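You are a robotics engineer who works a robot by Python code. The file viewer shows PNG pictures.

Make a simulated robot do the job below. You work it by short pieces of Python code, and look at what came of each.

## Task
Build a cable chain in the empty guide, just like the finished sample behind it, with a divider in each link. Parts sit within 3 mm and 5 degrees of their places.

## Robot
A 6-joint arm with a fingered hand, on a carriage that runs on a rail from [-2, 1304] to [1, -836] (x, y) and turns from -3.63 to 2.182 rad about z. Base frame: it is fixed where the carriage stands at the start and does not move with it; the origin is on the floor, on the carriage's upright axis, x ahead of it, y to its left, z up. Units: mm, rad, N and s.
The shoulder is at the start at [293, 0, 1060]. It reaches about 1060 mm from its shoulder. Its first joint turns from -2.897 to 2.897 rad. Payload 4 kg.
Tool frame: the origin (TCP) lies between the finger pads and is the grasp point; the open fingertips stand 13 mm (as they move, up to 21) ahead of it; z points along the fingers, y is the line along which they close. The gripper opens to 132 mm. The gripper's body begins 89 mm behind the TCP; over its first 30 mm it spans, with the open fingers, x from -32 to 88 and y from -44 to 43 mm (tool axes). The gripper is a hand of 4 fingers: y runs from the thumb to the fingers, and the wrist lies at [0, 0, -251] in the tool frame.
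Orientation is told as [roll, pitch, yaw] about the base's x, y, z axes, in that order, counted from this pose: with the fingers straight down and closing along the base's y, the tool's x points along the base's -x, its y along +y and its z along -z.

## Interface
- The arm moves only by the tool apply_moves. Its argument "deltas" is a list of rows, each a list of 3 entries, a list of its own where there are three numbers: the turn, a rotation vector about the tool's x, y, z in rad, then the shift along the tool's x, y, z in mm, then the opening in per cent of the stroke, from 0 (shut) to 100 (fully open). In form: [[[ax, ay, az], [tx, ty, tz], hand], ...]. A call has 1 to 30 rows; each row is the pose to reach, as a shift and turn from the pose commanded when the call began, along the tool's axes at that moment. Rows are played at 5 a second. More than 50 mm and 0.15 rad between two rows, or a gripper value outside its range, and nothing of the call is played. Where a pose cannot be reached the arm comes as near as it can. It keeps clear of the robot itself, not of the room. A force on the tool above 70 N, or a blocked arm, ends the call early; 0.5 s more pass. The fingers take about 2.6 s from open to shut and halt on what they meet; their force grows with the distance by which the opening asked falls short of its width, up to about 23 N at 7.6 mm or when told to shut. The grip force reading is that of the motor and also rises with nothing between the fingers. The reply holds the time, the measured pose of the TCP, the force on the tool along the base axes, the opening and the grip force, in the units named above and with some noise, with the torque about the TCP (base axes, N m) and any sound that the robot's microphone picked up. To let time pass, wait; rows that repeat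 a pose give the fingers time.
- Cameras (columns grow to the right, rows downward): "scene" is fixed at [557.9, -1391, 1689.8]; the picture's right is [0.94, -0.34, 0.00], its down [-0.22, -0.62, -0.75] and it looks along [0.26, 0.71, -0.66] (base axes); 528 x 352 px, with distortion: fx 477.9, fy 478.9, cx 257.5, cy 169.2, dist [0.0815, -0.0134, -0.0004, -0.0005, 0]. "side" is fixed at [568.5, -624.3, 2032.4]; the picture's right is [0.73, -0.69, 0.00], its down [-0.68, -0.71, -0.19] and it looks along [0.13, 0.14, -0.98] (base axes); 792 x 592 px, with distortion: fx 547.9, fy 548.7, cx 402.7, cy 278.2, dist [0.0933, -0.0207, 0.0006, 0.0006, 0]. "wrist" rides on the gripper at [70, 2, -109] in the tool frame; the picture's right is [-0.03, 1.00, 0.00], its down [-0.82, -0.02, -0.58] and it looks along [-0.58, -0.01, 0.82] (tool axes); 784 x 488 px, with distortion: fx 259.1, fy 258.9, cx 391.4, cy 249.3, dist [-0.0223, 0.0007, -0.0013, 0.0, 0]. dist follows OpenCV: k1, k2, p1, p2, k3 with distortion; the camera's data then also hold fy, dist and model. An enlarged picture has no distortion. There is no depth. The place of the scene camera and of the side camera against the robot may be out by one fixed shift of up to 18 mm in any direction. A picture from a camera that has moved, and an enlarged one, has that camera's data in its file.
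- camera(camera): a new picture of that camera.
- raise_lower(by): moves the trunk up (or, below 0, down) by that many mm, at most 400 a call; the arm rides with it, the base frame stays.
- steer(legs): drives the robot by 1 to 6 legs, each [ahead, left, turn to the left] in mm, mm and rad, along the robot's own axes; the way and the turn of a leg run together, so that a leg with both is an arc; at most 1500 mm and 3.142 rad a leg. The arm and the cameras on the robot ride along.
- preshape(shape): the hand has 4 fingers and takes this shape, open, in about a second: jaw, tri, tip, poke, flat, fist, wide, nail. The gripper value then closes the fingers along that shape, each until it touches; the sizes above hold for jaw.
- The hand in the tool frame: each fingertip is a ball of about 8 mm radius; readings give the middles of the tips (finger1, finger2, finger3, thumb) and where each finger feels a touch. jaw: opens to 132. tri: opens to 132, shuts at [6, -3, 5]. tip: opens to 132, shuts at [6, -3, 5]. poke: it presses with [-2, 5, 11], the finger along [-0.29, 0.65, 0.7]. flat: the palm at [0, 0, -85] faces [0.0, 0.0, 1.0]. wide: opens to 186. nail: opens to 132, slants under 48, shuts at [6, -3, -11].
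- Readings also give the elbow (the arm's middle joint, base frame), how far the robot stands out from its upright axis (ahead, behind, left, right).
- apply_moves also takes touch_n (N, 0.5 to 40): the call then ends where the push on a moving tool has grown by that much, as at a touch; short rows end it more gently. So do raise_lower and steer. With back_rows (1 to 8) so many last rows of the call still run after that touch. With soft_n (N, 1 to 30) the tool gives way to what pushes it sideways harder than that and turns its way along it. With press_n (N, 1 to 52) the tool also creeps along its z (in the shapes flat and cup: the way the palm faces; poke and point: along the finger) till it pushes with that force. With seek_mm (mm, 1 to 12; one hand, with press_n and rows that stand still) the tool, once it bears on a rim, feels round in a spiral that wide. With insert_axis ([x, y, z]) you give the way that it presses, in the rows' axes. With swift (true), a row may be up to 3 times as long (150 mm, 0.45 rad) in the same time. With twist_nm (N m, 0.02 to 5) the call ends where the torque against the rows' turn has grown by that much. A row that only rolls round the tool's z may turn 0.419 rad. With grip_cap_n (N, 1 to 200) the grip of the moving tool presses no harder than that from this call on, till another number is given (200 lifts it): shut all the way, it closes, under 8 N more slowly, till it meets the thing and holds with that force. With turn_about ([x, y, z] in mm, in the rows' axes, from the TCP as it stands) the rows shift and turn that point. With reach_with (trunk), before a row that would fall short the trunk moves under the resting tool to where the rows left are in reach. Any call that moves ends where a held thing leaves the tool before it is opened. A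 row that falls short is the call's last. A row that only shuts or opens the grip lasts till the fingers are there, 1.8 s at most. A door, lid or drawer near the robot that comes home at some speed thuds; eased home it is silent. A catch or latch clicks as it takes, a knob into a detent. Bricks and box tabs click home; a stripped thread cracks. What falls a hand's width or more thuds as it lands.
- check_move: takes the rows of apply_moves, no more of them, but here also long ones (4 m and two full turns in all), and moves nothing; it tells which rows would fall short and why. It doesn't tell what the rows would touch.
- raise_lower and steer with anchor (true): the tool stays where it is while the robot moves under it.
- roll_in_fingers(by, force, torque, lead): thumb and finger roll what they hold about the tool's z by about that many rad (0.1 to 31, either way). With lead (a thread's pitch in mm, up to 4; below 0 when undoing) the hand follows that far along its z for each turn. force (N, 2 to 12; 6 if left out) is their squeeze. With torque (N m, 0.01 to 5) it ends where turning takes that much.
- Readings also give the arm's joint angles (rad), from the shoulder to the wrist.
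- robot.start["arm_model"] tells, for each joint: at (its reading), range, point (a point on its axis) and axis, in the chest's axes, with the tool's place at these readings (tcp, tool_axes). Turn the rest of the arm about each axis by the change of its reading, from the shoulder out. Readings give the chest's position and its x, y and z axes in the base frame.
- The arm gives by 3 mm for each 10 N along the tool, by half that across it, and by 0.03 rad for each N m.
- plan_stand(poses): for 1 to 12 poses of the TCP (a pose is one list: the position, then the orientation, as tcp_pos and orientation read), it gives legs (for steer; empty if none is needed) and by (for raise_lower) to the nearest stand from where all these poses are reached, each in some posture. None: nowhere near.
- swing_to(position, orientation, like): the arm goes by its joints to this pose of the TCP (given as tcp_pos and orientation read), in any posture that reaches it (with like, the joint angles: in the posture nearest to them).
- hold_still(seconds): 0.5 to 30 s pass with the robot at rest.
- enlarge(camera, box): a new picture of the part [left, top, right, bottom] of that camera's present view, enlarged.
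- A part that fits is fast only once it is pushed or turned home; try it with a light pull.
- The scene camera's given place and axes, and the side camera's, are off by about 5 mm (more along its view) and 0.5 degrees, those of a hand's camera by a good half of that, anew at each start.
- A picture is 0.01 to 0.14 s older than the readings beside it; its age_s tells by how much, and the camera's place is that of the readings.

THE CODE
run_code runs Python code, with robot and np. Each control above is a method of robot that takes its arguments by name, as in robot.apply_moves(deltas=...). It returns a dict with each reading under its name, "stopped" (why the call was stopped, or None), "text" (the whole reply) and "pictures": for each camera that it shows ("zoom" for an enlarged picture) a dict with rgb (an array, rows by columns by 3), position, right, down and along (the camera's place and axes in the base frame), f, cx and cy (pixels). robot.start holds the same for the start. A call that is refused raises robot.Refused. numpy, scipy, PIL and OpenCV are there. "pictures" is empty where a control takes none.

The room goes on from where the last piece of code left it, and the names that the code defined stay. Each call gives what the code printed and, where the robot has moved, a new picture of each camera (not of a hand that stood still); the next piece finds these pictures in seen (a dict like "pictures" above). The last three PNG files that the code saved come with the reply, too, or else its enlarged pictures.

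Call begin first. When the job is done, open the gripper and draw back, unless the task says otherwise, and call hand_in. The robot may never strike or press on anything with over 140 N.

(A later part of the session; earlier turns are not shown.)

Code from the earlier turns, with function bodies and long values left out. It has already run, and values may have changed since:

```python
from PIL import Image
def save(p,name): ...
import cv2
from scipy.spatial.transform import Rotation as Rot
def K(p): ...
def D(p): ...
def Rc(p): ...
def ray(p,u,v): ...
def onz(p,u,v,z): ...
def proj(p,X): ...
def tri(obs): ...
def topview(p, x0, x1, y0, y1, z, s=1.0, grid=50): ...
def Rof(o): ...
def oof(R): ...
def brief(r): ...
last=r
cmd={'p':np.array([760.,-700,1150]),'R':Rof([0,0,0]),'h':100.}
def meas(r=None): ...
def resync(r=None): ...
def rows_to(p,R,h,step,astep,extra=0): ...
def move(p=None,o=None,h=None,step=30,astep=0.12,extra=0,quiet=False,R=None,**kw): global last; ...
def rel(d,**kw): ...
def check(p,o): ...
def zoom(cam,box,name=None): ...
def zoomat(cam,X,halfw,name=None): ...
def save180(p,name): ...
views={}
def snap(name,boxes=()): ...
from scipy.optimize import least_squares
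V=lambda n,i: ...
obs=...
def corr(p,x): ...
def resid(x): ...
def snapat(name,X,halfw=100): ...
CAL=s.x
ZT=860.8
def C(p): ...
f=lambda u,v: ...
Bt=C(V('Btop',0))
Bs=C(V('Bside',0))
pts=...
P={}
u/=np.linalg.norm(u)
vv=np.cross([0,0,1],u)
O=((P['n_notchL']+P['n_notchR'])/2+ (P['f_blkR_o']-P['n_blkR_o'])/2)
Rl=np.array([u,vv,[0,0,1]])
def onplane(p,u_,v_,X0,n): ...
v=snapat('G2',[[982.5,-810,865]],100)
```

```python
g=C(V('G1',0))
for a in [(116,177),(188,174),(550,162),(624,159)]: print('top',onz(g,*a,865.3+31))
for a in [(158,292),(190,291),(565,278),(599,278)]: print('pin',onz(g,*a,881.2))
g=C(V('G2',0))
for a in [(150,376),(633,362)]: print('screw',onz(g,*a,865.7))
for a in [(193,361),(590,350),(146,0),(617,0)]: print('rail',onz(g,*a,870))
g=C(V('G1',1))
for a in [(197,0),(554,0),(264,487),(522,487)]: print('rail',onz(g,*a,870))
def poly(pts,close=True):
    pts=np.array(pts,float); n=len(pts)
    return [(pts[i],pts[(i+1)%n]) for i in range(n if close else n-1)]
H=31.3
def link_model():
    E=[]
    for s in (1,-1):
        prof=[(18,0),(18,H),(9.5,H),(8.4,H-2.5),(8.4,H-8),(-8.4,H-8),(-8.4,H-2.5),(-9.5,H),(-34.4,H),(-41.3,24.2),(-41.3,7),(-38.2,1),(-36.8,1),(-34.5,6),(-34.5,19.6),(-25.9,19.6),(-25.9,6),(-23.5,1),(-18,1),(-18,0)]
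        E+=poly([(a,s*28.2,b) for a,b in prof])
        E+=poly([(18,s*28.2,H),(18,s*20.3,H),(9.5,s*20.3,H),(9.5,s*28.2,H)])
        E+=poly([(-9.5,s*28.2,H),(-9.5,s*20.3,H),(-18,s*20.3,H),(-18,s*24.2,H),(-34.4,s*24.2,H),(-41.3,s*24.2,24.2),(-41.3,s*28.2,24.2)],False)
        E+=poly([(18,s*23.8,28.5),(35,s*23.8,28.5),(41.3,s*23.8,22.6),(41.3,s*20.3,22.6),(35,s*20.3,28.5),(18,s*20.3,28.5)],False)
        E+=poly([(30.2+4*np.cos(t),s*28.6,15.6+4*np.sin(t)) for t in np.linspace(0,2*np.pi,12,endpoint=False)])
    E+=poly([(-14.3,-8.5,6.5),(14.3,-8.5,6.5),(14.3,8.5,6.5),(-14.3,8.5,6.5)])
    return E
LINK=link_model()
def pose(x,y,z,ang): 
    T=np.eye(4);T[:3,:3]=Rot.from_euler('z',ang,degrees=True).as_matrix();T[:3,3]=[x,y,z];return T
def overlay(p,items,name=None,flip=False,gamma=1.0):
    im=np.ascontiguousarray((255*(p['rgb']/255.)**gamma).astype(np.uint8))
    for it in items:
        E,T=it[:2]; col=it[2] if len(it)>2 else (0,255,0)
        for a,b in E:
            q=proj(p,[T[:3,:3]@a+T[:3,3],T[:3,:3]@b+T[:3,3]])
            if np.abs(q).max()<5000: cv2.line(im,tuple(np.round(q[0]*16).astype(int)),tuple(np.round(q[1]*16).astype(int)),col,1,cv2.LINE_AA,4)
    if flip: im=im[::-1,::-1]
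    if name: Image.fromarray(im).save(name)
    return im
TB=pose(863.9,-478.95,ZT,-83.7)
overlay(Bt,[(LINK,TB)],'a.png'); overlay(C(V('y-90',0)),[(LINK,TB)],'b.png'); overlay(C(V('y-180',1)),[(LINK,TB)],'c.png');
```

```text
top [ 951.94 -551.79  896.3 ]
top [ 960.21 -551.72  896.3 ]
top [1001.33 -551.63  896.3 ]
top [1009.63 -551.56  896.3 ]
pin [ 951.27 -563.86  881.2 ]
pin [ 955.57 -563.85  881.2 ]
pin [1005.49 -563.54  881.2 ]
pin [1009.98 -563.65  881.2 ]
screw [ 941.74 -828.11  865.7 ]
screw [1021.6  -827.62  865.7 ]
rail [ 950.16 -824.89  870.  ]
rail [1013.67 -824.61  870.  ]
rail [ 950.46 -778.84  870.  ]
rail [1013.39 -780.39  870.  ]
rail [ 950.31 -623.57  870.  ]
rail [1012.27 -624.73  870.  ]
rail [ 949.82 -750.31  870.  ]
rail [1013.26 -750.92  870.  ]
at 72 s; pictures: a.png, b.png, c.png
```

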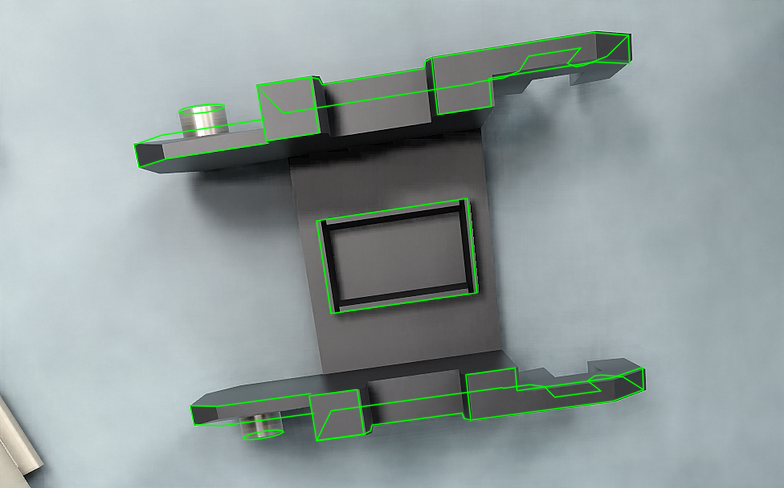

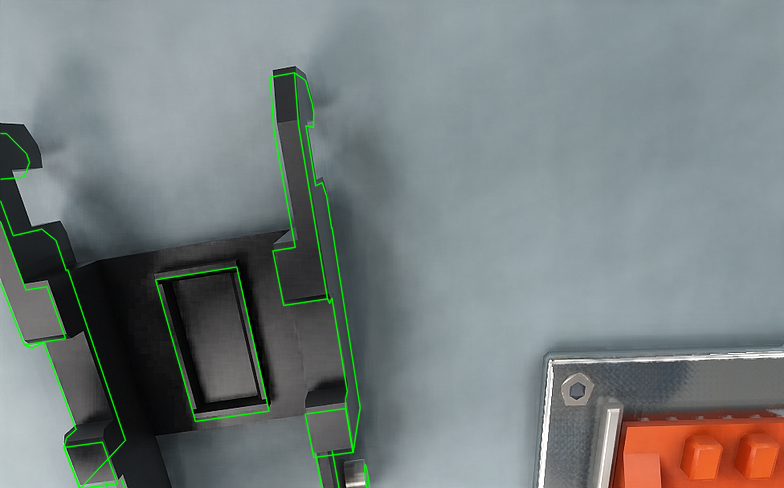

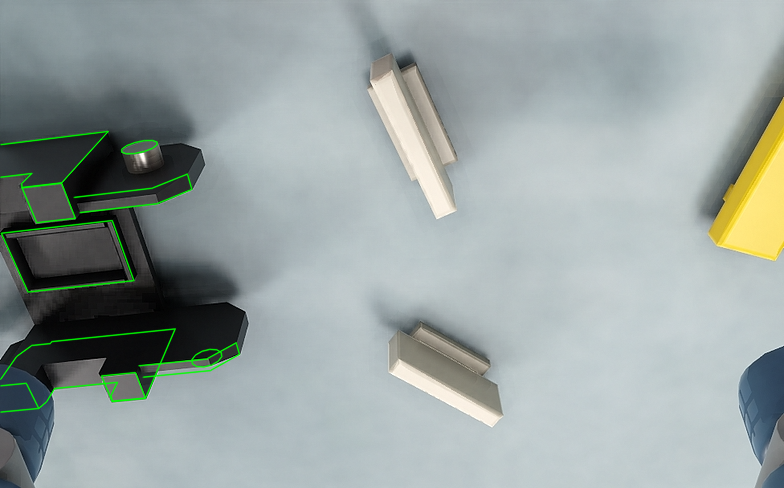

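```python
o1=[(C(V('y-90',1)),662,371),(C(V('y-180',0)),329,94),(C(V('y0',1)),425,473),(C(V('high',0)),724,358),(C(V('tilt1',0)),398,477),(C(V('tilt2',0)),720,257)]
o2=[(C(V('y-90',1)),625,372),(C(V('y-180',0)),331,159),(C(V('y0',1)),424,449),(C(V('high',0)),691,354),(C(V('tilt1',0)),397,463),(C(V('tilt2',0)),694,260)]
print(tri(o1),tri(o2))
print(tri(o1+[(C(V('G1',0)),188,174)]),tri(o2+[(C(V('G1',0)),116,177)]))
print(views['G1']['tcp'][0],V('G1',0)['position'],V('G1',-1)['position'],V('G1',1)['position'],V('G1',0)['f'],V('G1',0)['cx'],V('G1',0)['cy'])
move([982.5,-640,925],quiet=True);move([982.5,-630,925],step=3,extra=2)
v=snapat('G3',[[982.5,-545,875]],120); save(v['z'][0],'a.png')
move([982.5,-550,925],step=8,extra=2)
v=snapat('G4',[[982.5,-540,875]],110); save(v['z'][0],'b.png')
```

```text
(array([ 961.92, -552.19,  897.49]), array([1.  , 0.73, 0.29, 0.49, 0.98, 0.92])) (array([ 953.97, -552.13,  897.14]), array([0.62, 0.62, 0.12, 0.41, 0.73, 0.52]))
(array([ 961.46, -552.03,  898.02]), array([1.27, 0.98, 0.25, 0.55, 0.75, 0.85, 0.93])) (array([ 953.45, -551.97,  897.76]), array([0.88, 0.86, 0.28, 0.74, 0.46, 0.41, 1.11]))
[ 983.7 -629.5  923.5] [ 985.9 -560.3 1031.9] [ 985.9 -560.3 1031.9] [ 985.9 -560.3 1031.9] 987.2 413.0 906.0
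t 75.4 p [ 982.2 -628.3  925.5] o [ -0.2  -0.1 -89.9] F [0.0, 0.2, -0.9] M [0.0, 0.01, -0.02] w 132.1 ff 0.1 stop None
t 78.0 p [ 982.1 -549.3  926.4] o [ -0.2  -0.1 -89.9] F [1.2, -0.4, 1.2] M [-0.01, -0.01, 0.02] w 132.1 ff 0.0 stop None
at 78 s; pictures: scene, wrist, side, a.png, b.png
```

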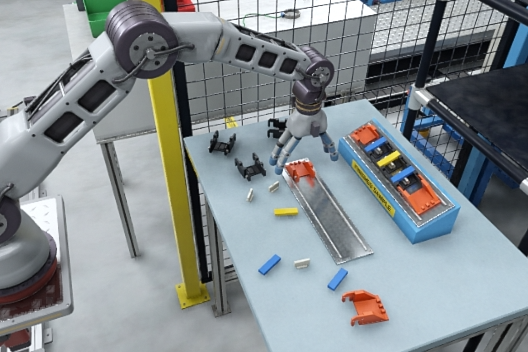

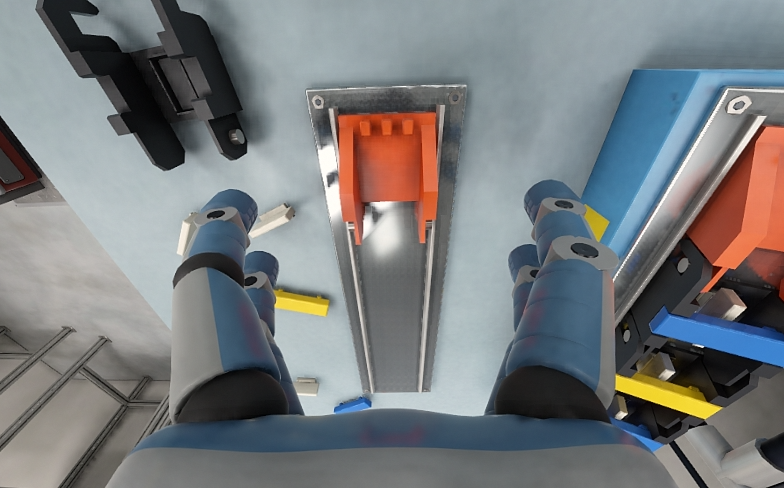

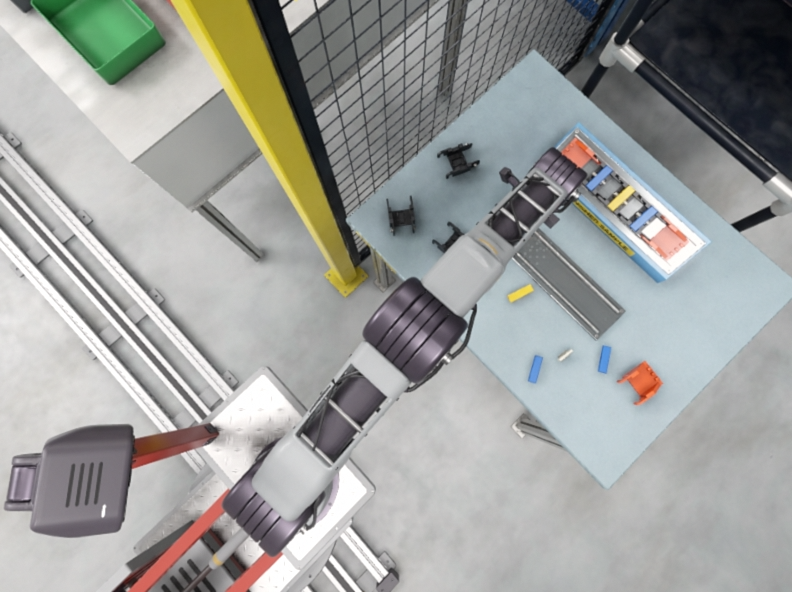

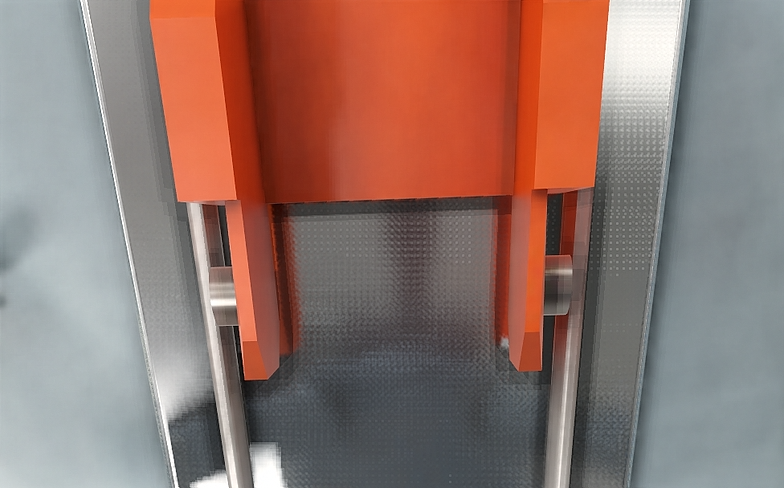

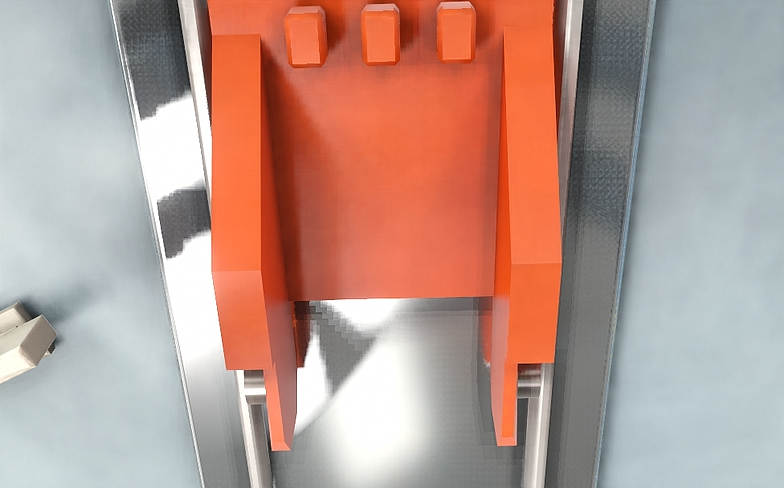

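```python
OB={}  # name -> list of (view, idx, u, v)
inv={id(V(n,i)):(n,i) for n in views for i in range(len(views[n]['z']))}
for k,o in obs.items(): OB[k]=[(*inv[id(p)],u,v) for p,u,v in o]
for k,(a,b) in pts.items(): OB[k]=[('Btop',0,*f(*a)),('Bside',0,*f(*b))]
OB['pinB']+=OB.pop('n_pin')
OB['NI']=[('y-90',1,662,371),('y-180',0,329,94),('y0',1,425,473),('high',0,724,358),('tilt1',0,398,477),('tilt2',0,720,257),('G1',0,188,174),('G3',0,236,200),('G4',0,272,369)]
OB['NO']=[('y-90',1,625,372),('y-180',0,331,159),('y0',1,424,449),('high',0,691,354),('tilt1',0,397,463),('tilt2',0,694,260),('G1',0,116,177),('G3',0,178,202),('G4',0,227,370)]
OB['FI']=[('G1',0,550,162),('G3',0,535,190),('G4',0,508,364)]
OB['FO']=[('G1',0,624,159),('G3',0,594,187),('G4',0,554,363)]
OB['tabN']=[('G1',0,202,394),('G3',0,244,380),('G4',0,272,450),('y-90',1,623,424),('y-180',0,476,123),('high',0,670,444)]
OB['tabF']=[('G1',0,561,382),('G3',0,541,371),('G4',0,516,445)]
OB['pin']+=[('G1',0,158,292),('G3',0,211,297),('Bside',0,*f(696,48))]
OB['n_blkR_o']+=[('y-90',1,74,155),('y-180',1,112,402),('y0',0,731,247)]
OB['n_blkR_i']+=[('y-90',1,110,151),('y0',0,728,276)]
OB['f_blkR_o']+=[('y-90',1,350,119),('y0',1,707,205),('tilt1',0,608,300),('y-180',1,62,184)]
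OB['f_blkR_i']+=[('y-90',1,313,122),('y-180',1,74,219)]
OB['n_blkR_o'][-2]=('y-180',1,147,398)
names=sorted({n for o in OB.values() for n,_,_,_ in o}); keys=list(OB)
def vcorr(p,x):
    q=dict(p); q['position']=np.array(p['position'])+x[:3]; R2=Rc(p)@Rot.from_rotvec(x[3:6]).as_matrix().T; q['right'],q['down'],q['along']=R2; return q
X0=np.array([tri([(C(V(n,i)),u,v) for n,i,u,v in OB[k]])[0] for k in keys])
def rb(x,sp=0.5,sr=0.0012):
    cal=x[:6]; pv=x[6:6+6*len(names)].reshape(-1,6); X=x[6+6*len(names):].reshape(-1,3); out=[]; cache={}
    for k,Xk in zip(keys,X):
        for n,i,u,v in OB[k]:
            if (n,i) not in cache: cache[n,i]=vcorr(corr(V(n,i),cal),pv[names.index(n)])
            p=cache[n,i]; c=Rc(p)@(Xk-p['position'])
            out+=[(c[0]/c[2]*p['f']+p['cx']-u)/1.2,(c[1]/c[2]*p['f']+p['cy']-v)/1.2]
    return np.r_[out,cal[:3]/4,cal[3:]/0.006,(pv[:,:3]/sp).ravel(),(pv[:,3:]/sr).ravel()]
x0=np.r_[CAL,np.zeros(6*len(names)),X0.ravel()]
s=least_squares(rb,x0,x_scale='jac',loss='soft_l1',f_scale=2)
print('cal',s.x[:3],np.degrees(s.x[3:6]))
pv=s.x[6:6+6*len(names)].reshape(-1,6)
for n,a in zip(names,pv): print(n,a[:3],np.degrees(a[3:]))
XB=dict(zip(keys,s.x[6+6*len(names):].reshape(-1,3)))
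j=0
for k in keys:
    m=len(OB[k]); print(k,XB[k],np.round(np.linalg.norm(s.fun[j:j+2*m].reshape(-1,2),axis=1)*1.2,1)); j+=2*m
```

```text
cal [ 0.18 -2.7  -4.23] [ 0.15  0.03 -0.23]
Bside [-0.15  0.02  0.08] [0.   0.   0.02]
Btop [ 0.07 -0.37 -0.29] [-0.02 -0.    0.01]
G1 [ 0.71 -0.02 -0.06] [-0.   -0.04 -0.02]
G3 [-0.19 -0.38  0.06] [-0.01  0.    0.03]
G4 [ 0.02  0.18 -0.27] [ 0.01 -0.   -0.  ]
high [-0.8   0.2  -0.09] [ 0.03  0.05 -0.05]
tilt1 [ 0.09 -0.11 -0.76] [ 0.02  0.03 -0.05]
tilt2 [0.19 0.43 0.07] [ 0.02 -0.01  0.01]
y-180 [0.22 0.17 0.2 ] [0.   0.02 0.05]
y-90 [ 0.07 -0.68  0.59] [-0.08  0.01 -0.03]
y0 [0.01 0.16 0.47] [ 0.02 -0.01  0.01]
y70 [-0.27  0.29 -0.05] [0.   0.   0.05]
S [ 942.09 -491.08  866.27] [1.5 0.8 1.3 0.5 0.4]
pin [ 953.04 -564.36  881.9 ] [0.7 2.1 2.  1.5 1.  0.9 1.4 3.2 0.9 0.3]
D1a [ 879.69 -573.25  878.04] [0.6 0.7 0.6 1.7 1.4 1.5 0.7]
D1b [ 910.31 -559.04  878.13] [0.3 1.9 1.3 0.5 0.6 0.2 1.8]
D2a [ 818.18 -588.75  877.95] [0.6 0.4 0.5 0.9 0.7 0.1 0.2]
D2b [ 837.47 -560.66  877.82] [0.5 1.4 0.2 0.6 1.5 1.2 0.6]
pinB [ 839.02 -512.23  876.21] [0.7 1.3 0.4 1.1 1.3 0.3 0.5]
n_forktop [ 832.73 -448.7   891.83] [0.6 0.6]
n_notchL [ 835.53 -473.02  892.57] [0.5 0.4]
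n_notchR [ 837.28 -491.66  891.99] [0.1 0.1]
n_blkR_o [ 838.62 -500.33  891.74] [ 3.2  0.6  1.   1.2 18. ]
n_blkR_i [ 845.82 -499.54  891.9 ] [1.5 0.2 0.1 1.7]
n_forkend [ 831.83 -441.69  884.52] [0.3 0.3]
n_tabend [ 845.06 -522.6   882.84] [0.5 0.5]
f_blkR_i [ 886.19 -494.87  891.76] [0.2 0.4 0.5 0.4]
f_blkR_o [ 893.55 -494.29  891.68] [0.7 1.1 1.9 0.5 2.9 1.6]
f_forktop_o [ 888.13 -442.52  891.93] [0.2 0.2]
f_notchL_o [ 890.94 -467.    891.65] [0.1 0.1]
n_notchbotL [ 835.82 -474.07  883.54] [0.6 0.5]
n_notchbotR [ 837.2  -490.86  883.8 ] [0.7 0.7]
NI [ 961.3  -552.48  897.34] [0.6 1.5 0.7 0.9 1.4 1.6 1.  0.6 0.8]
NO [ 953.35 -552.48  897.2 ] [1.7 0.6 0.3 1.5 1.4 0.7 0.5 0.8 0.4]
FI [1001.62 -552.49  897.46] [0.9 0.5 0.7]
FO [1009.58 -552.43  897.6 ] [0.4 0.4 0. ]
tabN [ 957.67 -575.54  888.23] [1.4 0.7 0.  1.5 1.  1.4]
tabF [1005.16 -575.4   888.54] [0.4 0.5 0.1]
at 78 s; pictures: none, as the robot has not moved
```

```python
CAL=s.x[:6].copy()
from scipy.ndimage import map_coordinates, binary_erosion, gaussian_filter
class Model:
    def __init__(s,prisms,edges,res=0.4):
        # prisms: (profile in (u,w), v0, v1)
        s.E=edges; s.res=res
        allp=np.array([q for pr,_,_ in prisms for q in pr]); vs=[v for _,a,b in prisms for v in (a,b)]
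        s.lo=np.array([allp[:,0].min(),min(vs),allp[:,1].min()])-2; hi=np.array([allp[:,0].max(),max(vs),allp[:,1].max()])+2
        n=np.ceil((hi-s.lo)/res).astype(int); occ=np.zeros(n,bool)
        for pr,a,b in prisms:
            m=np.zeros((n[0],n[2]),np.uint8); q=(np.array(pr)-s.lo[[0,2]])/res
            cv2.fillPoly(m,[np.round(q[:,::-1]*16).astype(np.int32)],1,8,4)
            a,b=sorted((a,b)); occ[:,int(round((a-s.lo[1])/res)):int(round((b-s.lo[1])/res))+1,:]|=m[:,None,:]>0
        s.occ=binary_erosion(occ,iterations=1)
        P=[];Tn=[]
        for a,b in edges:
            L=np.linalg.norm(b-a)
            if L<1: continue
            k=max(1,int(L/1.2))
            for t in (np.arange(k)+.5)/k: P.append(a+(b-a)*t); Tn.append((b-a)/L)
        s.P=np.array(P); s.Tn=np.array(Tn)
    def hidden(s,P,cam):
        d=cam-P; d/=np.linalg.norm(d,axis=1)[:,None]
        t=np.arange(0.6,110,0.5); Q=P[:,None]+d[:,None]*t[None,:,None]
        I=np.round((Q-s.lo)/s.res).astype(int); ok=((I>=0)&(I<s.occ.shape)).all(2); I[~ok]=0
        return (s.occ[I[...,0],I[...,1],I[...,2]]&ok).any(1)
def ap(T,P): return np.asarray(P)@T[:3,:3].T+T[:3,3]
def pj(p,X):
    if 'dist' in p: return proj(p,X)
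    c=(X-np.array(p['position']))@Rc(p).T; return c[:,:2]/c[:,2:]*p['f']+[p['cx'],p['cy']]
def vis(M,T,p,occl=()):
    cam=ap(np.linalg.inv(T),np.array(p['position'])); m=~M.hidden(M.P,cam)
    for M2,T2 in occl:
        Ti=np.linalg.inv(T2); m&=~M2.hidden(ap(Ti@T,M.P),ap(Ti,np.array(p['position'])))
    q=pj(p,ap(T,M.P)); h,w=p['rgb'].shape[:2]
    return m&(q[:,0]>3)&(q[:,0]<w-4)&(q[:,1]>3)&(q[:,1]<h-4)
def dT(x,T):
    T2=T.copy(); T2[:3,:3]=Rot.from_rotvec(x[3:]).as_matrix()@T[:3,:3]; T2[:3,3]=T[:3,3]+x[:3]; return T2
def fit(M,T,ps,free=(0,1,5),Ns=(14,9,5,3,3),occl=(),masks=None,prior=None):
    if isinstance(ps,dict): ps=[ps]
    ims=[gaussian_filter(np.sqrt(p['rgb'].astype(float)+4),(0.7,0.7,0)) for p in ps]; free=list(free); T0=T.copy()
    for N in Ns:
        data=[]
        for j,(p,im) in enumerate(zip(ps,ims)):
            m=vis(M,T,p,occl); P=M.P[m]; q=pj(p,ap(T,P)); q2=pj(p,ap(T,P+0.5*M.Tn[m])); t=q2-q; ln=np.linalg.norm(t,axis=1); t/=ln[:,None]; n=np.c_[-t[:,1],t[:,0]]
            o=np.arange(-N-1,N+1.1,0.5); prof=0
            for k in (-1.5,0,1.5):
                S=q[:,None]+n[:,None]*o[None,:,None]+k*t[:,None]
                prof=prof+np.stack([map_coordinates(im[...,c],[S[...,1],S[...,0]],order=1,mode='nearest') for c in range(3)],-1)/3
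            g=np.linalg.norm(prof[:,2:]-prof[:,:-2],axis=2); oo=o[1:-1]
            pk=np.zeros_like(g,bool); pk[:,1:-1]=(g[:,1:-1]>=g[:,:-2])&(g[:,1:-1]>g[:,2:])
            sc=np.where(pk,np.minimum(g,1.2)*np.exp(-0.5*(oo/(0.7*N))**2),0); i=sc.argmax(1); ii=np.arange(len(i)); i=np.clip(i,1,len(oo)-2)
            a,b,c=g[ii,i-1],g[ii,i],g[ii,i+1]; sub=np.clip(0.5*(a-c)/(a-2*b+c-1e-9),-1,1)*0.5
            w=np.minimum(b,1.0)*(b>0.15)*(sc.max(1)>0)*(ln>0.5*np.median(ln)*0.6)
            if masks is not None and masks[j] is not None: w=w*~masks[j][np.round(q[:,1]).astype(int),np.round(q[:,0]).astype(int)]
            data.append((p,P,q+n*(oo[i]+sub)[:,None],n,np.sqrt(w)))
        def rs(y):
            x=np.zeros(6);x[free]=y;T2=dT(x,T)
            return np.concatenate([((pj(p,ap(T2,P))-q)*n).sum(1)*w for p,P,q,n,w in data])
        so=least_squares(rs,np.zeros(len(free)),loss='cauchy',f_scale=max(0.7,N/5),x_scale=np.array([1,1,1,.02,.02,.02])[free])
        x=np.zeros(6);x[free]=so.x;T=dT(x,T)
    W=np.concatenate([d[4] for d in data]); ok=W>0
    fit.q=(int(ok.sum()),len(W),round(float(np.median(np.abs(so.fun[ok]/W[ok]))),2))
    return T
def show(p,items,name=None,gamma=0.75,flip=False):
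    im=np.ascontiguousarray((255*(p['rgb']/255.)**gamma).astype(np.uint8))
    for j,it in enumerate(items):
        M,T=it[:2]; m=vis(M,T,p,[x[:2] for k,x in enumerate(items) if k!=j]); col=[(0,255,0),(255,255,0),(255,0,255),(0,255,255),(255,0,0)][j%5]
        for q in pj(p,ap(T,M.P[m])): cv2.circle(im,tuple(np.round(q*16).astype(int)),16,col,-1,cv2.LINE_AA,4)
    if flip: im=im[::-1,::-1]
    if name: Image.fromarray(im).save(name)
    return im
def pT(T,n=''):
    print(n,T[:3,3],'rpy',Rot.from_matrix(T[:3,:3]).as_euler('xyz',degrees=True),getattr(fit,'q',''))
def ext(prof,a,b,skip=()):
    E=[];n=len(prof)
    for i in range(n):
        p,q=prof[i],prof[(i+1)%n]
        if i not in skip:
            E+=[(np.array([p[0],v,p[1]]),np.array([q[0],v,q[1]])) for v in (a,b)]
        if i not in skip and (i-1)%n not in skip: E.append((np.array([p[0],a,p[1]]),np.array([p[0],b,p[1]])))
    return E
def seg(a,b): return [(np.array(a,float),np.array(b,float))]
H=31.
body=[(-18,0),(18,0),(18,H),(9.4,H),(8.4,H-2.5),(8.4,H-8),(-8.4,H-8),(-8.4,H-2.5),(-9.4,H),(-18,H)]
fork=[(-18,H),(-34.1,H),(-41,24),(-41,7),(-38,0.8),(-36.6,0.8),(-34.3,5.5),(-34.3,19.5),(-25.7,19.5),(-25.7,5.5),(-23.4,0.8),(-18,0.8)]
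tab=[(18,3),(35,3),(41,9),(41,22),(35,28),(18,28)]
pin=[(30+4*np.cos(t),15.4+4*np.sin(t)) for t in np.linspace(0,2*np.pi,16,endpoint=False)]
def mk(use_fork=True,use_tab=True):
    PR=[];E=[]
    for sg in (1,-1):
        if use_fork: PR+=[(fork,sg*24,sg*28)]; E+=ext(fork,sg*24,sg*28,skip=(11,))+seg((-18,sg*20,H),(-18,sg*24,H))+seg((-18,sg*20,H),(-18,sg*20,4))
        if use_tab: PR+=[(tab,sg*20,sg*23.6),(pin,sg*23.6,sg*28.2)]; E+=ext(tab,sg*20,sg*23.6,skip=(5,))+poly([(a,sg*28.2,b) for a,b in pin])
    return PR,E
PR,E=mk()
for sg in (1,-1): PR+=[(body,sg*20,sg*28)]; E+=ext(body,sg*20,sg*28,skip=(9,))
PR+=[([(-18,0),(18,0),(18,4),(-18,4)],-20,20)]
E+=seg((-18,-20,4),(-18,20,4))+seg((18,-20,4),(18,20,4))
ML=Model(PR,E)
TB=pose(864.3,-479.4,ZT,-83.7)
for n,i in [('Btop',0),('Bside',0),('y-90',0),('y-180',1),('tilt1',0)]:
    T=fit(ML,TB,C(V(n,i)),free=range(6)); pT(T,n)
    if n=='Btop': show(C(V(n,i)),[(ML,T)],'a.png')
    if n=='Bside': show(C(V(n,i)),[(ML,T)],'b.png')
TB=fit(ML,TB,[C(V(n,i)) for n,i in [('Btop',0),('Bside',0),('y-90',0),('y-180',1),('tilt1',0)]],free=(0,1,2,5)); pT(TB)
```

```text
Btop [ 864.05 -478.82  861.03] rpy [  0.02   0.24 -83.87] (553, 804, 0.33)
Bside [ 864.   -479.41  860.88] rpy [  0.03  -0.03 -83.87] (648, 697, 0.32)
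y-90 [ 864.13 -478.4   859.52] rpy [ -0.04   0.34 -83.81] (534, 644, 0.35)
y-180 [ 864.42 -479.79  860.6 ] rpy [  0.12  -0.5  -83.71] (423, 501, 0.34)
tilt1 [ 863.38 -479.46  861.73] rpy [ -0.02  -0.03 -83.79] (499, 558, 0.3)
 [ 864.18 -479.32  860.77] rpy [  0.     0.   -83.86] (2495, 3189, 0.79)
at 78 s; pictures: a.png, b.png
```

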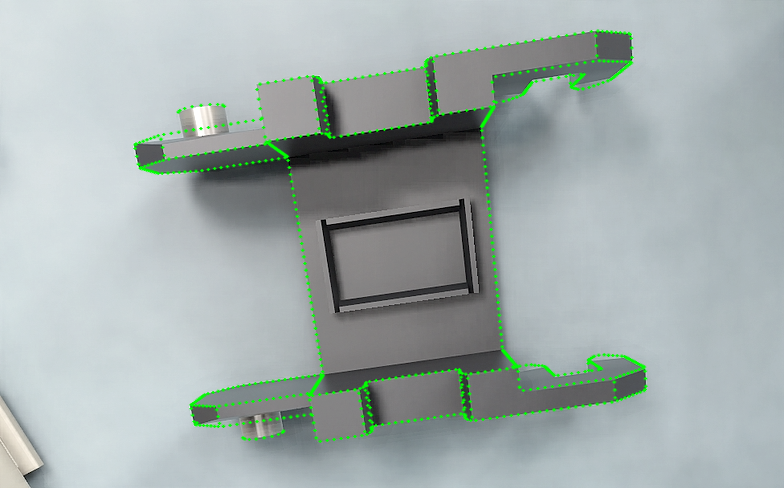

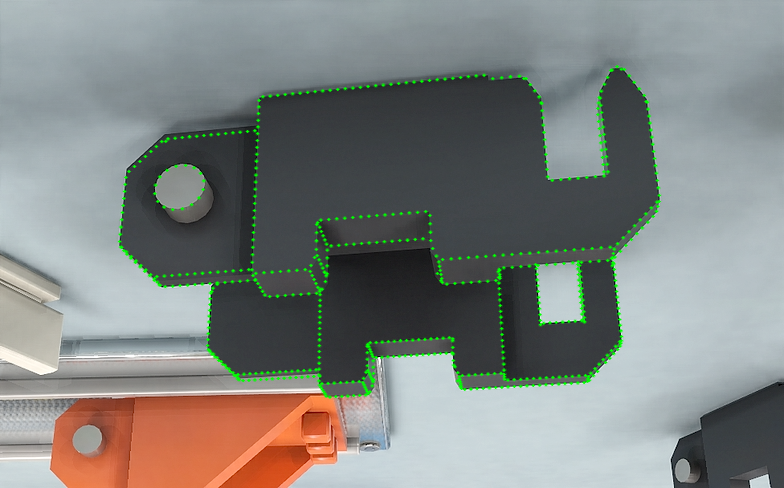

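```python
tab=[(18,2.4),(34.6,2.4),(41,8.8),(41,22.2),(34.6,28.6),(18,28.6)]
def mk(use_fork=True,use_tab=True):
    PR=[];E=[]
    for sg in (1,-1):
        if use_fork: PR+=[(fork,sg*24,sg*28)]; E+=ext(fork,sg*24,sg*28,skip=(11,))+seg((-18,sg*20,H),(-18,sg*24,H))+seg((-18,sg*20,H),(-18,sg*20,4))
        if use_tab: PR+=[(tab,sg*20,sg*23.1),(pin,sg*23.1,sg*28.2)]; E+=ext(tab,sg*20,sg*23.1,skip=(5,))+poly([(a,sg*28.2,b) for a,b in pin])
    return PR,E
PR,E=mk()
for sg in (1,-1): PR+=[(body,sg*20,sg*28)]; E+=ext(body,sg*20,sg*28,skip=(9,))
PR+=[([(-18,0),(18,0),(18,4),(-18,4)],-20,20)]
E+=seg((-18,-20,4),(-18,20,4))+seg((18,-20,4),(18,20,4))
ML=Model(PR,E)
wall=[(-28,4),(18,4),(18,H),(0,H)]
PR,E=mk(False,True)
for sg in (1,-1): PR+=[(wall,sg*20,sg*28)]; E+=ext(wall,sg*20,sg*28,skip=(0,))
PR+=[([(-34,0),(18,0),(18,4),(-34,4)],-28,28)]; E+=seg((18,-20,4),(18,20,4))
MF=Model(PR,E)
TF=pose(981.45,-534.4,866.3,-90)
for n,i in [('G1',0),('G3',0),('G4',0),('y-90',1),('y0',1),('y-180',0)]:
    T=fit(MF,TF,C(V(n,i)),free=(0,1,2,5)); pT(T,n)
    if n=='G4': show(C(V(n,i)),[(MF,T)],'a.png')
    if n=='G3': show(C(V(n,i)),[(MF,T)],'b.png')
def fine(p=None,o=None,tol=0.4,n=3,R=None,**kw):
    # bring the MEASURED pose to the target
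    p=np.array(p,float); R=Rof(np.radians(o)) if R is None else R
    move(p,R=R,step=kw.pop('step',15),extra=1,quiet=True,**kw)
    for i in range(n):
        pm,Rm=meas(); e=p-pm; er=Rot.from_matrix(R@Rm.T).as_rotvec()
        if np.abs(e).max()<tol and np.abs(er).max()<0.004: break
        move(cmd['p']+0.8*e,R=Rot.from_rotvec(0.7*er).as_matrix()@cmd['R'],extra=1,quiet=True)
    brief(last)
def gpose(T,u,w,v=0):
    ang=np.degrees(np.arctan2(T[1,0],T[0,0])); return ap(T,[u,v,w]),[0,0,ang]
p,o=gpose(TB,-5,22)
move([900,-500,960],quiet=True)
move(p+[0,0,70],o,h=62,quiet=True); fine(p+[0,0,45],o)
print(last['fingertips'])
v=snapat('Bpre',ap(TB,[0,0,20]),110); T=fit(ML,TB,C(v['z'][0]),free=(0,1,2,5)); pT(T); show(C(v['z'][0]),[(ML,T)],'c.png');
```

```text
G1 [ 980.62 -534.43  866.75] rpy [  0.     0.   -89.88] (223, 351, 0.38)
G3 [ 981.67 -534.01  866.5 ] rpy [  0.     0.   -90.04] (249, 376, 0.32)
G4 [ 981.35 -534.13  867.57] rpy [  0.   0. -90.] (391, 451, 0.32)
y-90 [ 980.93 -533.31  865.73] rpy [  0.     0.   -90.46] (214, 238, 0.28)
y0 [ 979.09 -535.56  868.32] rpy [  0.     0.   -91.49] (224, 227, 0.59)
y-180 [ 981.15 -534.59  867.57] rpy [  0.     0.   -90.01] (176, 240, 0.29)
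t 83.0 p [ 865.3 -473.6  927.7] o [  0.   -0.1 -84. ] F [-0.2, 0.0, 0.1] M [0.02, -0.02, -0.02] w 80.8 ff 0.1 stop None
[[17.7, 49.6, 5.0], [-18.6, 48.7, 5.0], [-18.2, -49.1, 4.0], [17.9, -49.3, 5.5]]
 [ 864.83 -479.35  860.68] rpy [  0.     0.   -83.78] (650, 760, 0.53)
at 83 s; pictures: scene, wrist, side, b.png, a.png, c.png
```

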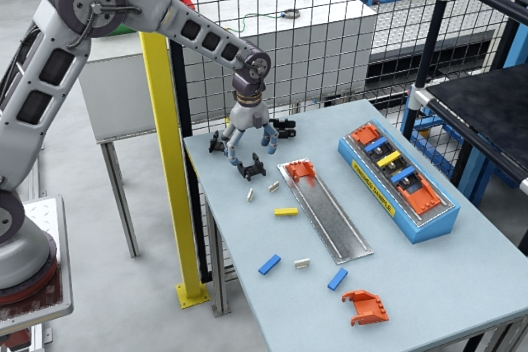

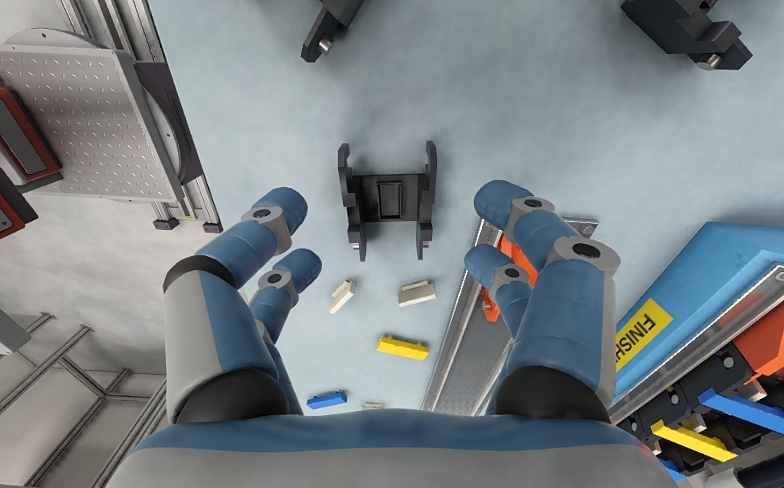

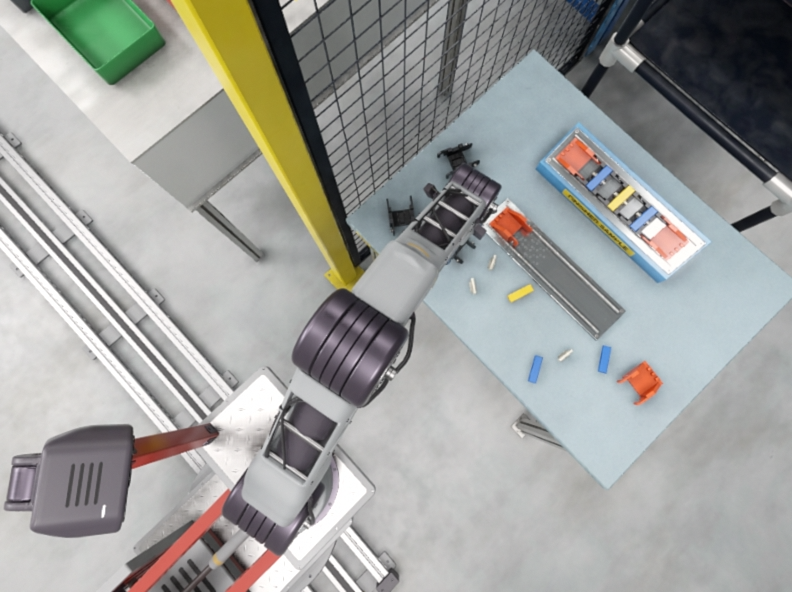

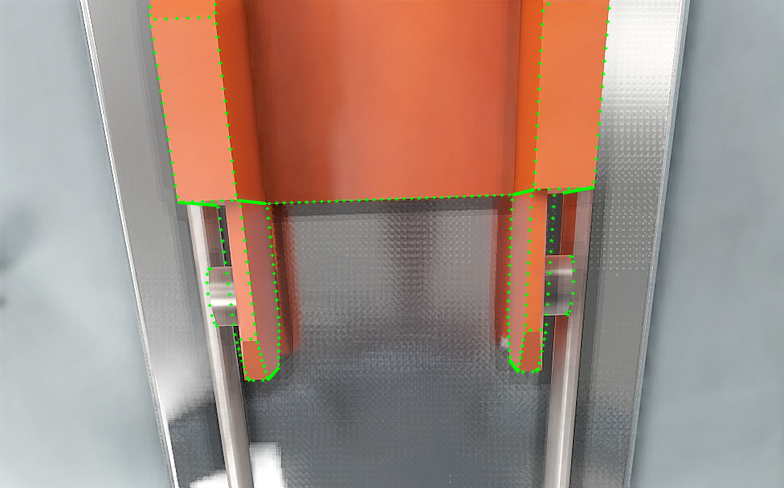

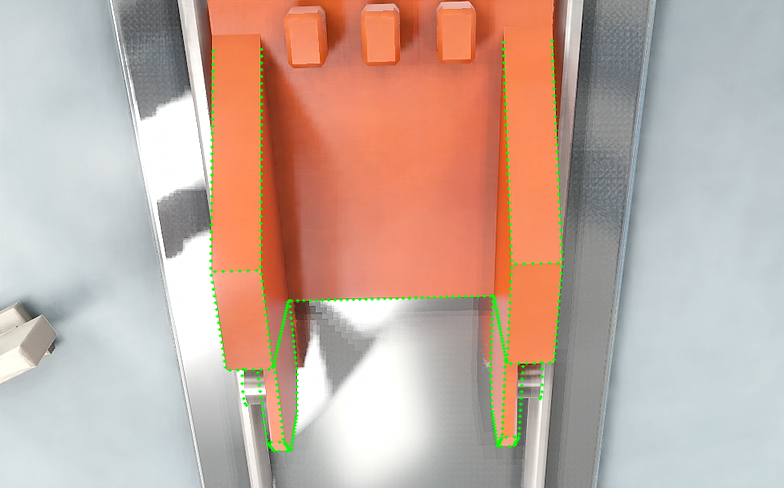

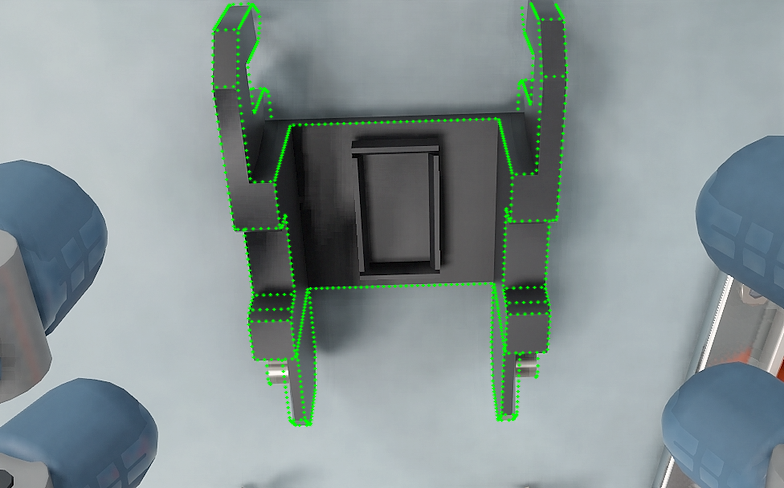

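```python
TB=pose(864.5,-479.35,ZT,-83.8)
p,o=gpose(TB,-5,22)
r=move(cmd['p']+(p-meas()[0]),step=5,touch_n=4); fine(p,o,step=4)
r=move(h=45,extra=1); r=move(h=0,extra=2,grip_cap_n=20); print(r['text'])
v=snapat('Bgrip',ap(TB,[-5,0,20]),140); T=fit(ML,TB,C(v['z'][0]),free=range(6)); pT(T); show(C(v['z'][0]),[(ML,T)],'c.png');
```

```text
t 85.3 p [ 862.6 -473.7  880.8] o [  0.   -0.1 -84. ] F [0.2, 0.0, 0.3] M [0.03, 0.04, -0.02] w 80.8 ff 0.2 stop None
t 87.2 p [ 862.5 -473.7  883.4] o [  0.1   0.  -83.3] F [0.0, -0.7, -0.5] M [-0.03, -0.03, -0.05] w 80.8 ff 0.1 stop None
t 88.6 p [ 862.4 -473.6  883.3] o [  0.   -0.1 -83.4] F [0.9, 0.0, 0.7] M [0.01, 0.01, 0.0] w 59.9 ff 0.0 stop None
t 89.7 p [ 862.4 -473.6  883.2] o [  0.   -0.1 -83.4] F [0.1, 0.0, -0.7] M [0.02, -0.02, -0.02] w 50.7 ff 19.4 stop None
clock: 89.7
tcp_pos: [862.4, -473.6, 883.2]
orientation: [0.0, -0.001, -1.455]
contact_force: [0.1, 0.0, -0.7]
mean force: [0.09, -0.11, -0.03]
moment: [0.02, -0.02, -0.02]
grip_width: 50.7
finger_force: 19.4
shape: jaw
fingertips: [[18.5, 32.9, 4.6], [-19.2, 34.1, 5.3], [-17.9, -32.6, 5.4], [17.5, -31.6, 5.1]]
touch: [[18.1, 27.6, 4.6], [-18.2, 27.7, 3.7], [-17.9, -28.1, 4.8], [18.5, -27.7, 5.0]]
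joint angles: [-0.223, 0.653, 0.0, 1.703, 0.0, 0.784, 0.115]
elbow: [576.4, -543.4, 1373.2]
joints allow a turn about the tool's z of: [2.793, -3.142]
trunk travel left (down, up): [-375.0, 253.0]
robot x, y, heading: [2.0, -610.4, 0.007]
stands out: [932.0, 300.0, 2145.0, 457.0]
chest position: [294.0, -608.5, 1060.3]
chest axes: [[1.0, 0.0073, 0.0], [-0.0073, 1.0, 0.0], [0.0, 0.0, 1.0]]
 [ 862.94 -478.89  861.46] rpy [  0.16   0.46 -83.67] (649, 767, 0.45)
at 90 s; pictures: scene, wrist, side, c.png
```

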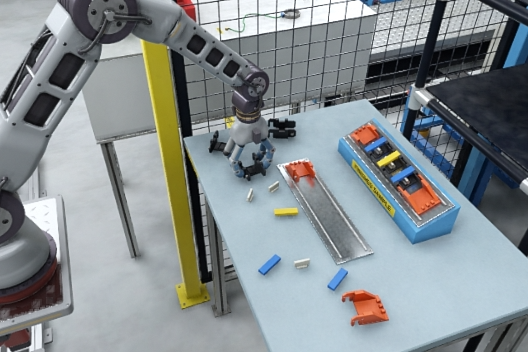

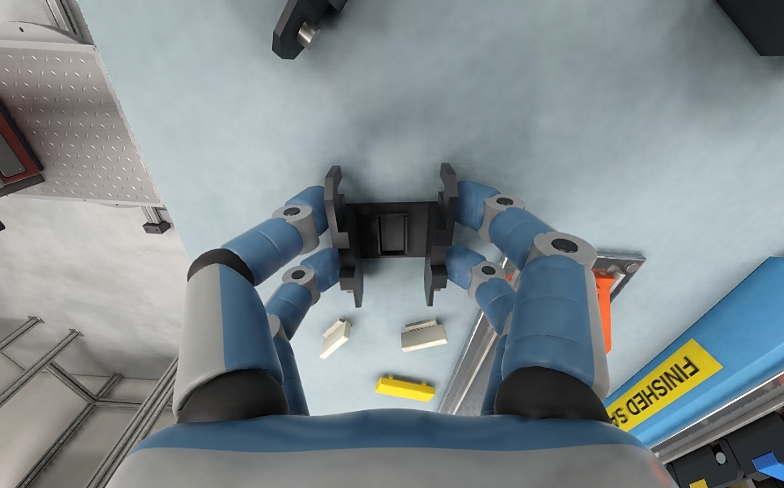

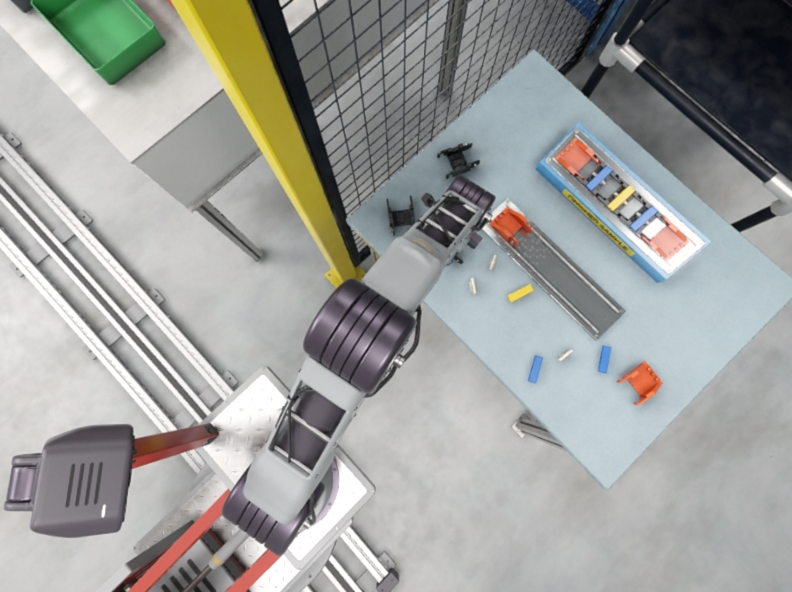

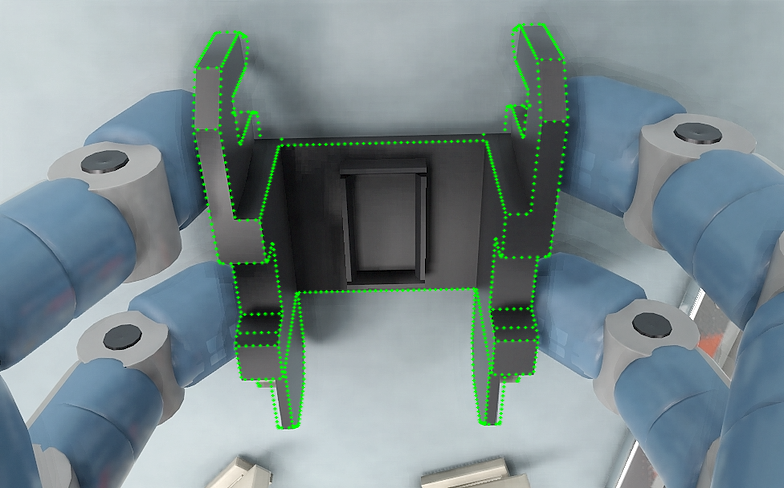

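```python
def Ttcp(r=None):
    p,R=meas(r); T=np.eye(4);T[:3,:3]=R;T[:3,3]=p;return T
G=np.linalg.inv(Ttcp())@T
print(cmd['p'],meas()[0])
rel([0,0,16],step=4); rel([0,0,45],step=15)
TF=pose(981.3,-534.2,866.5,-90)
goal=TF@pose(60,0,0,0)
def tcp_for(goal,G,dz=0):
    T=goal@np.linalg.inv(G); return T[:3,3]+[0,0,dz],T[:3,:3]
p,R=tcp_for(goal,G,45)
move([p[0],p[1],cmd['p'][2]],R=R,step=20); move(p,R=R,step=5,extra=2); print(cmd['p'])
v=snapat('L1a',[[981.3,-575,905]],140); z=C(v['z'][0])
Tl=fit(ML,Ttcp()@G,z,free=range(6)); pT(Tl,'link'); G1=np.linalg.inv(Ttcp())@Tl; print(G[:3,3],G1[:3,3])
Tf=fit(MF,TF,z,free=(0,1,2,5),occl=[(ML,Tl)]); pT(Tf,'fixed'); show(z,[(ML,Tl),(MF,Tf)],'a.png');
```

```text
[ 863.7  -475.45  883.84] [ 862.4 -473.6  883.2]
t 90.8 p [ 863.4 -475.5  899.8] o [  0.1  -0.1 -83.4] F [-0.7, -0.7, 0.3] M [-0.02, 0.01, 0.03] w 50.7 ff 20.1 stop None
t 91.9 p [ 861.1 -476.   943.1] o [  0.1  -0.1 -83.4] F [-1.0, -0.3, 0.2] M [-0.03, 0.0, 0.02] w 50.7 ff 20.4 stop None
t 94.2 p [ 982.  -588.   944.1] o [ -0.4  -0.6 -89.8] F [-0.8, -1.0, -0.4] M [0.02, 0.0, 0.01] w 50.7 ff 19.5 stop None
t 95.2 p [ 982.  -587.5  932.1] o [ -0.4  -0.6 -89.8] F [0.4, 0.0, -0.3] M [0.02, 0.0, -0.03] w 50.7 ff 19.7 stop None
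[ 981.4  -588.71  933.2 ]
link [ 982.93 -593.46  910.59] rpy [ -0.37  -0.19 -90.08] (553, 627, 0.48)
[-5.3  -0.07 21.75] [-5.73  1.06 21.56]
fixed [ 981.49 -534.69  866.41] rpy [  0.     0.   -89.91] (299, 345, 0.24)
at 95 s; pictures: scene, wrist, side, a.png
```

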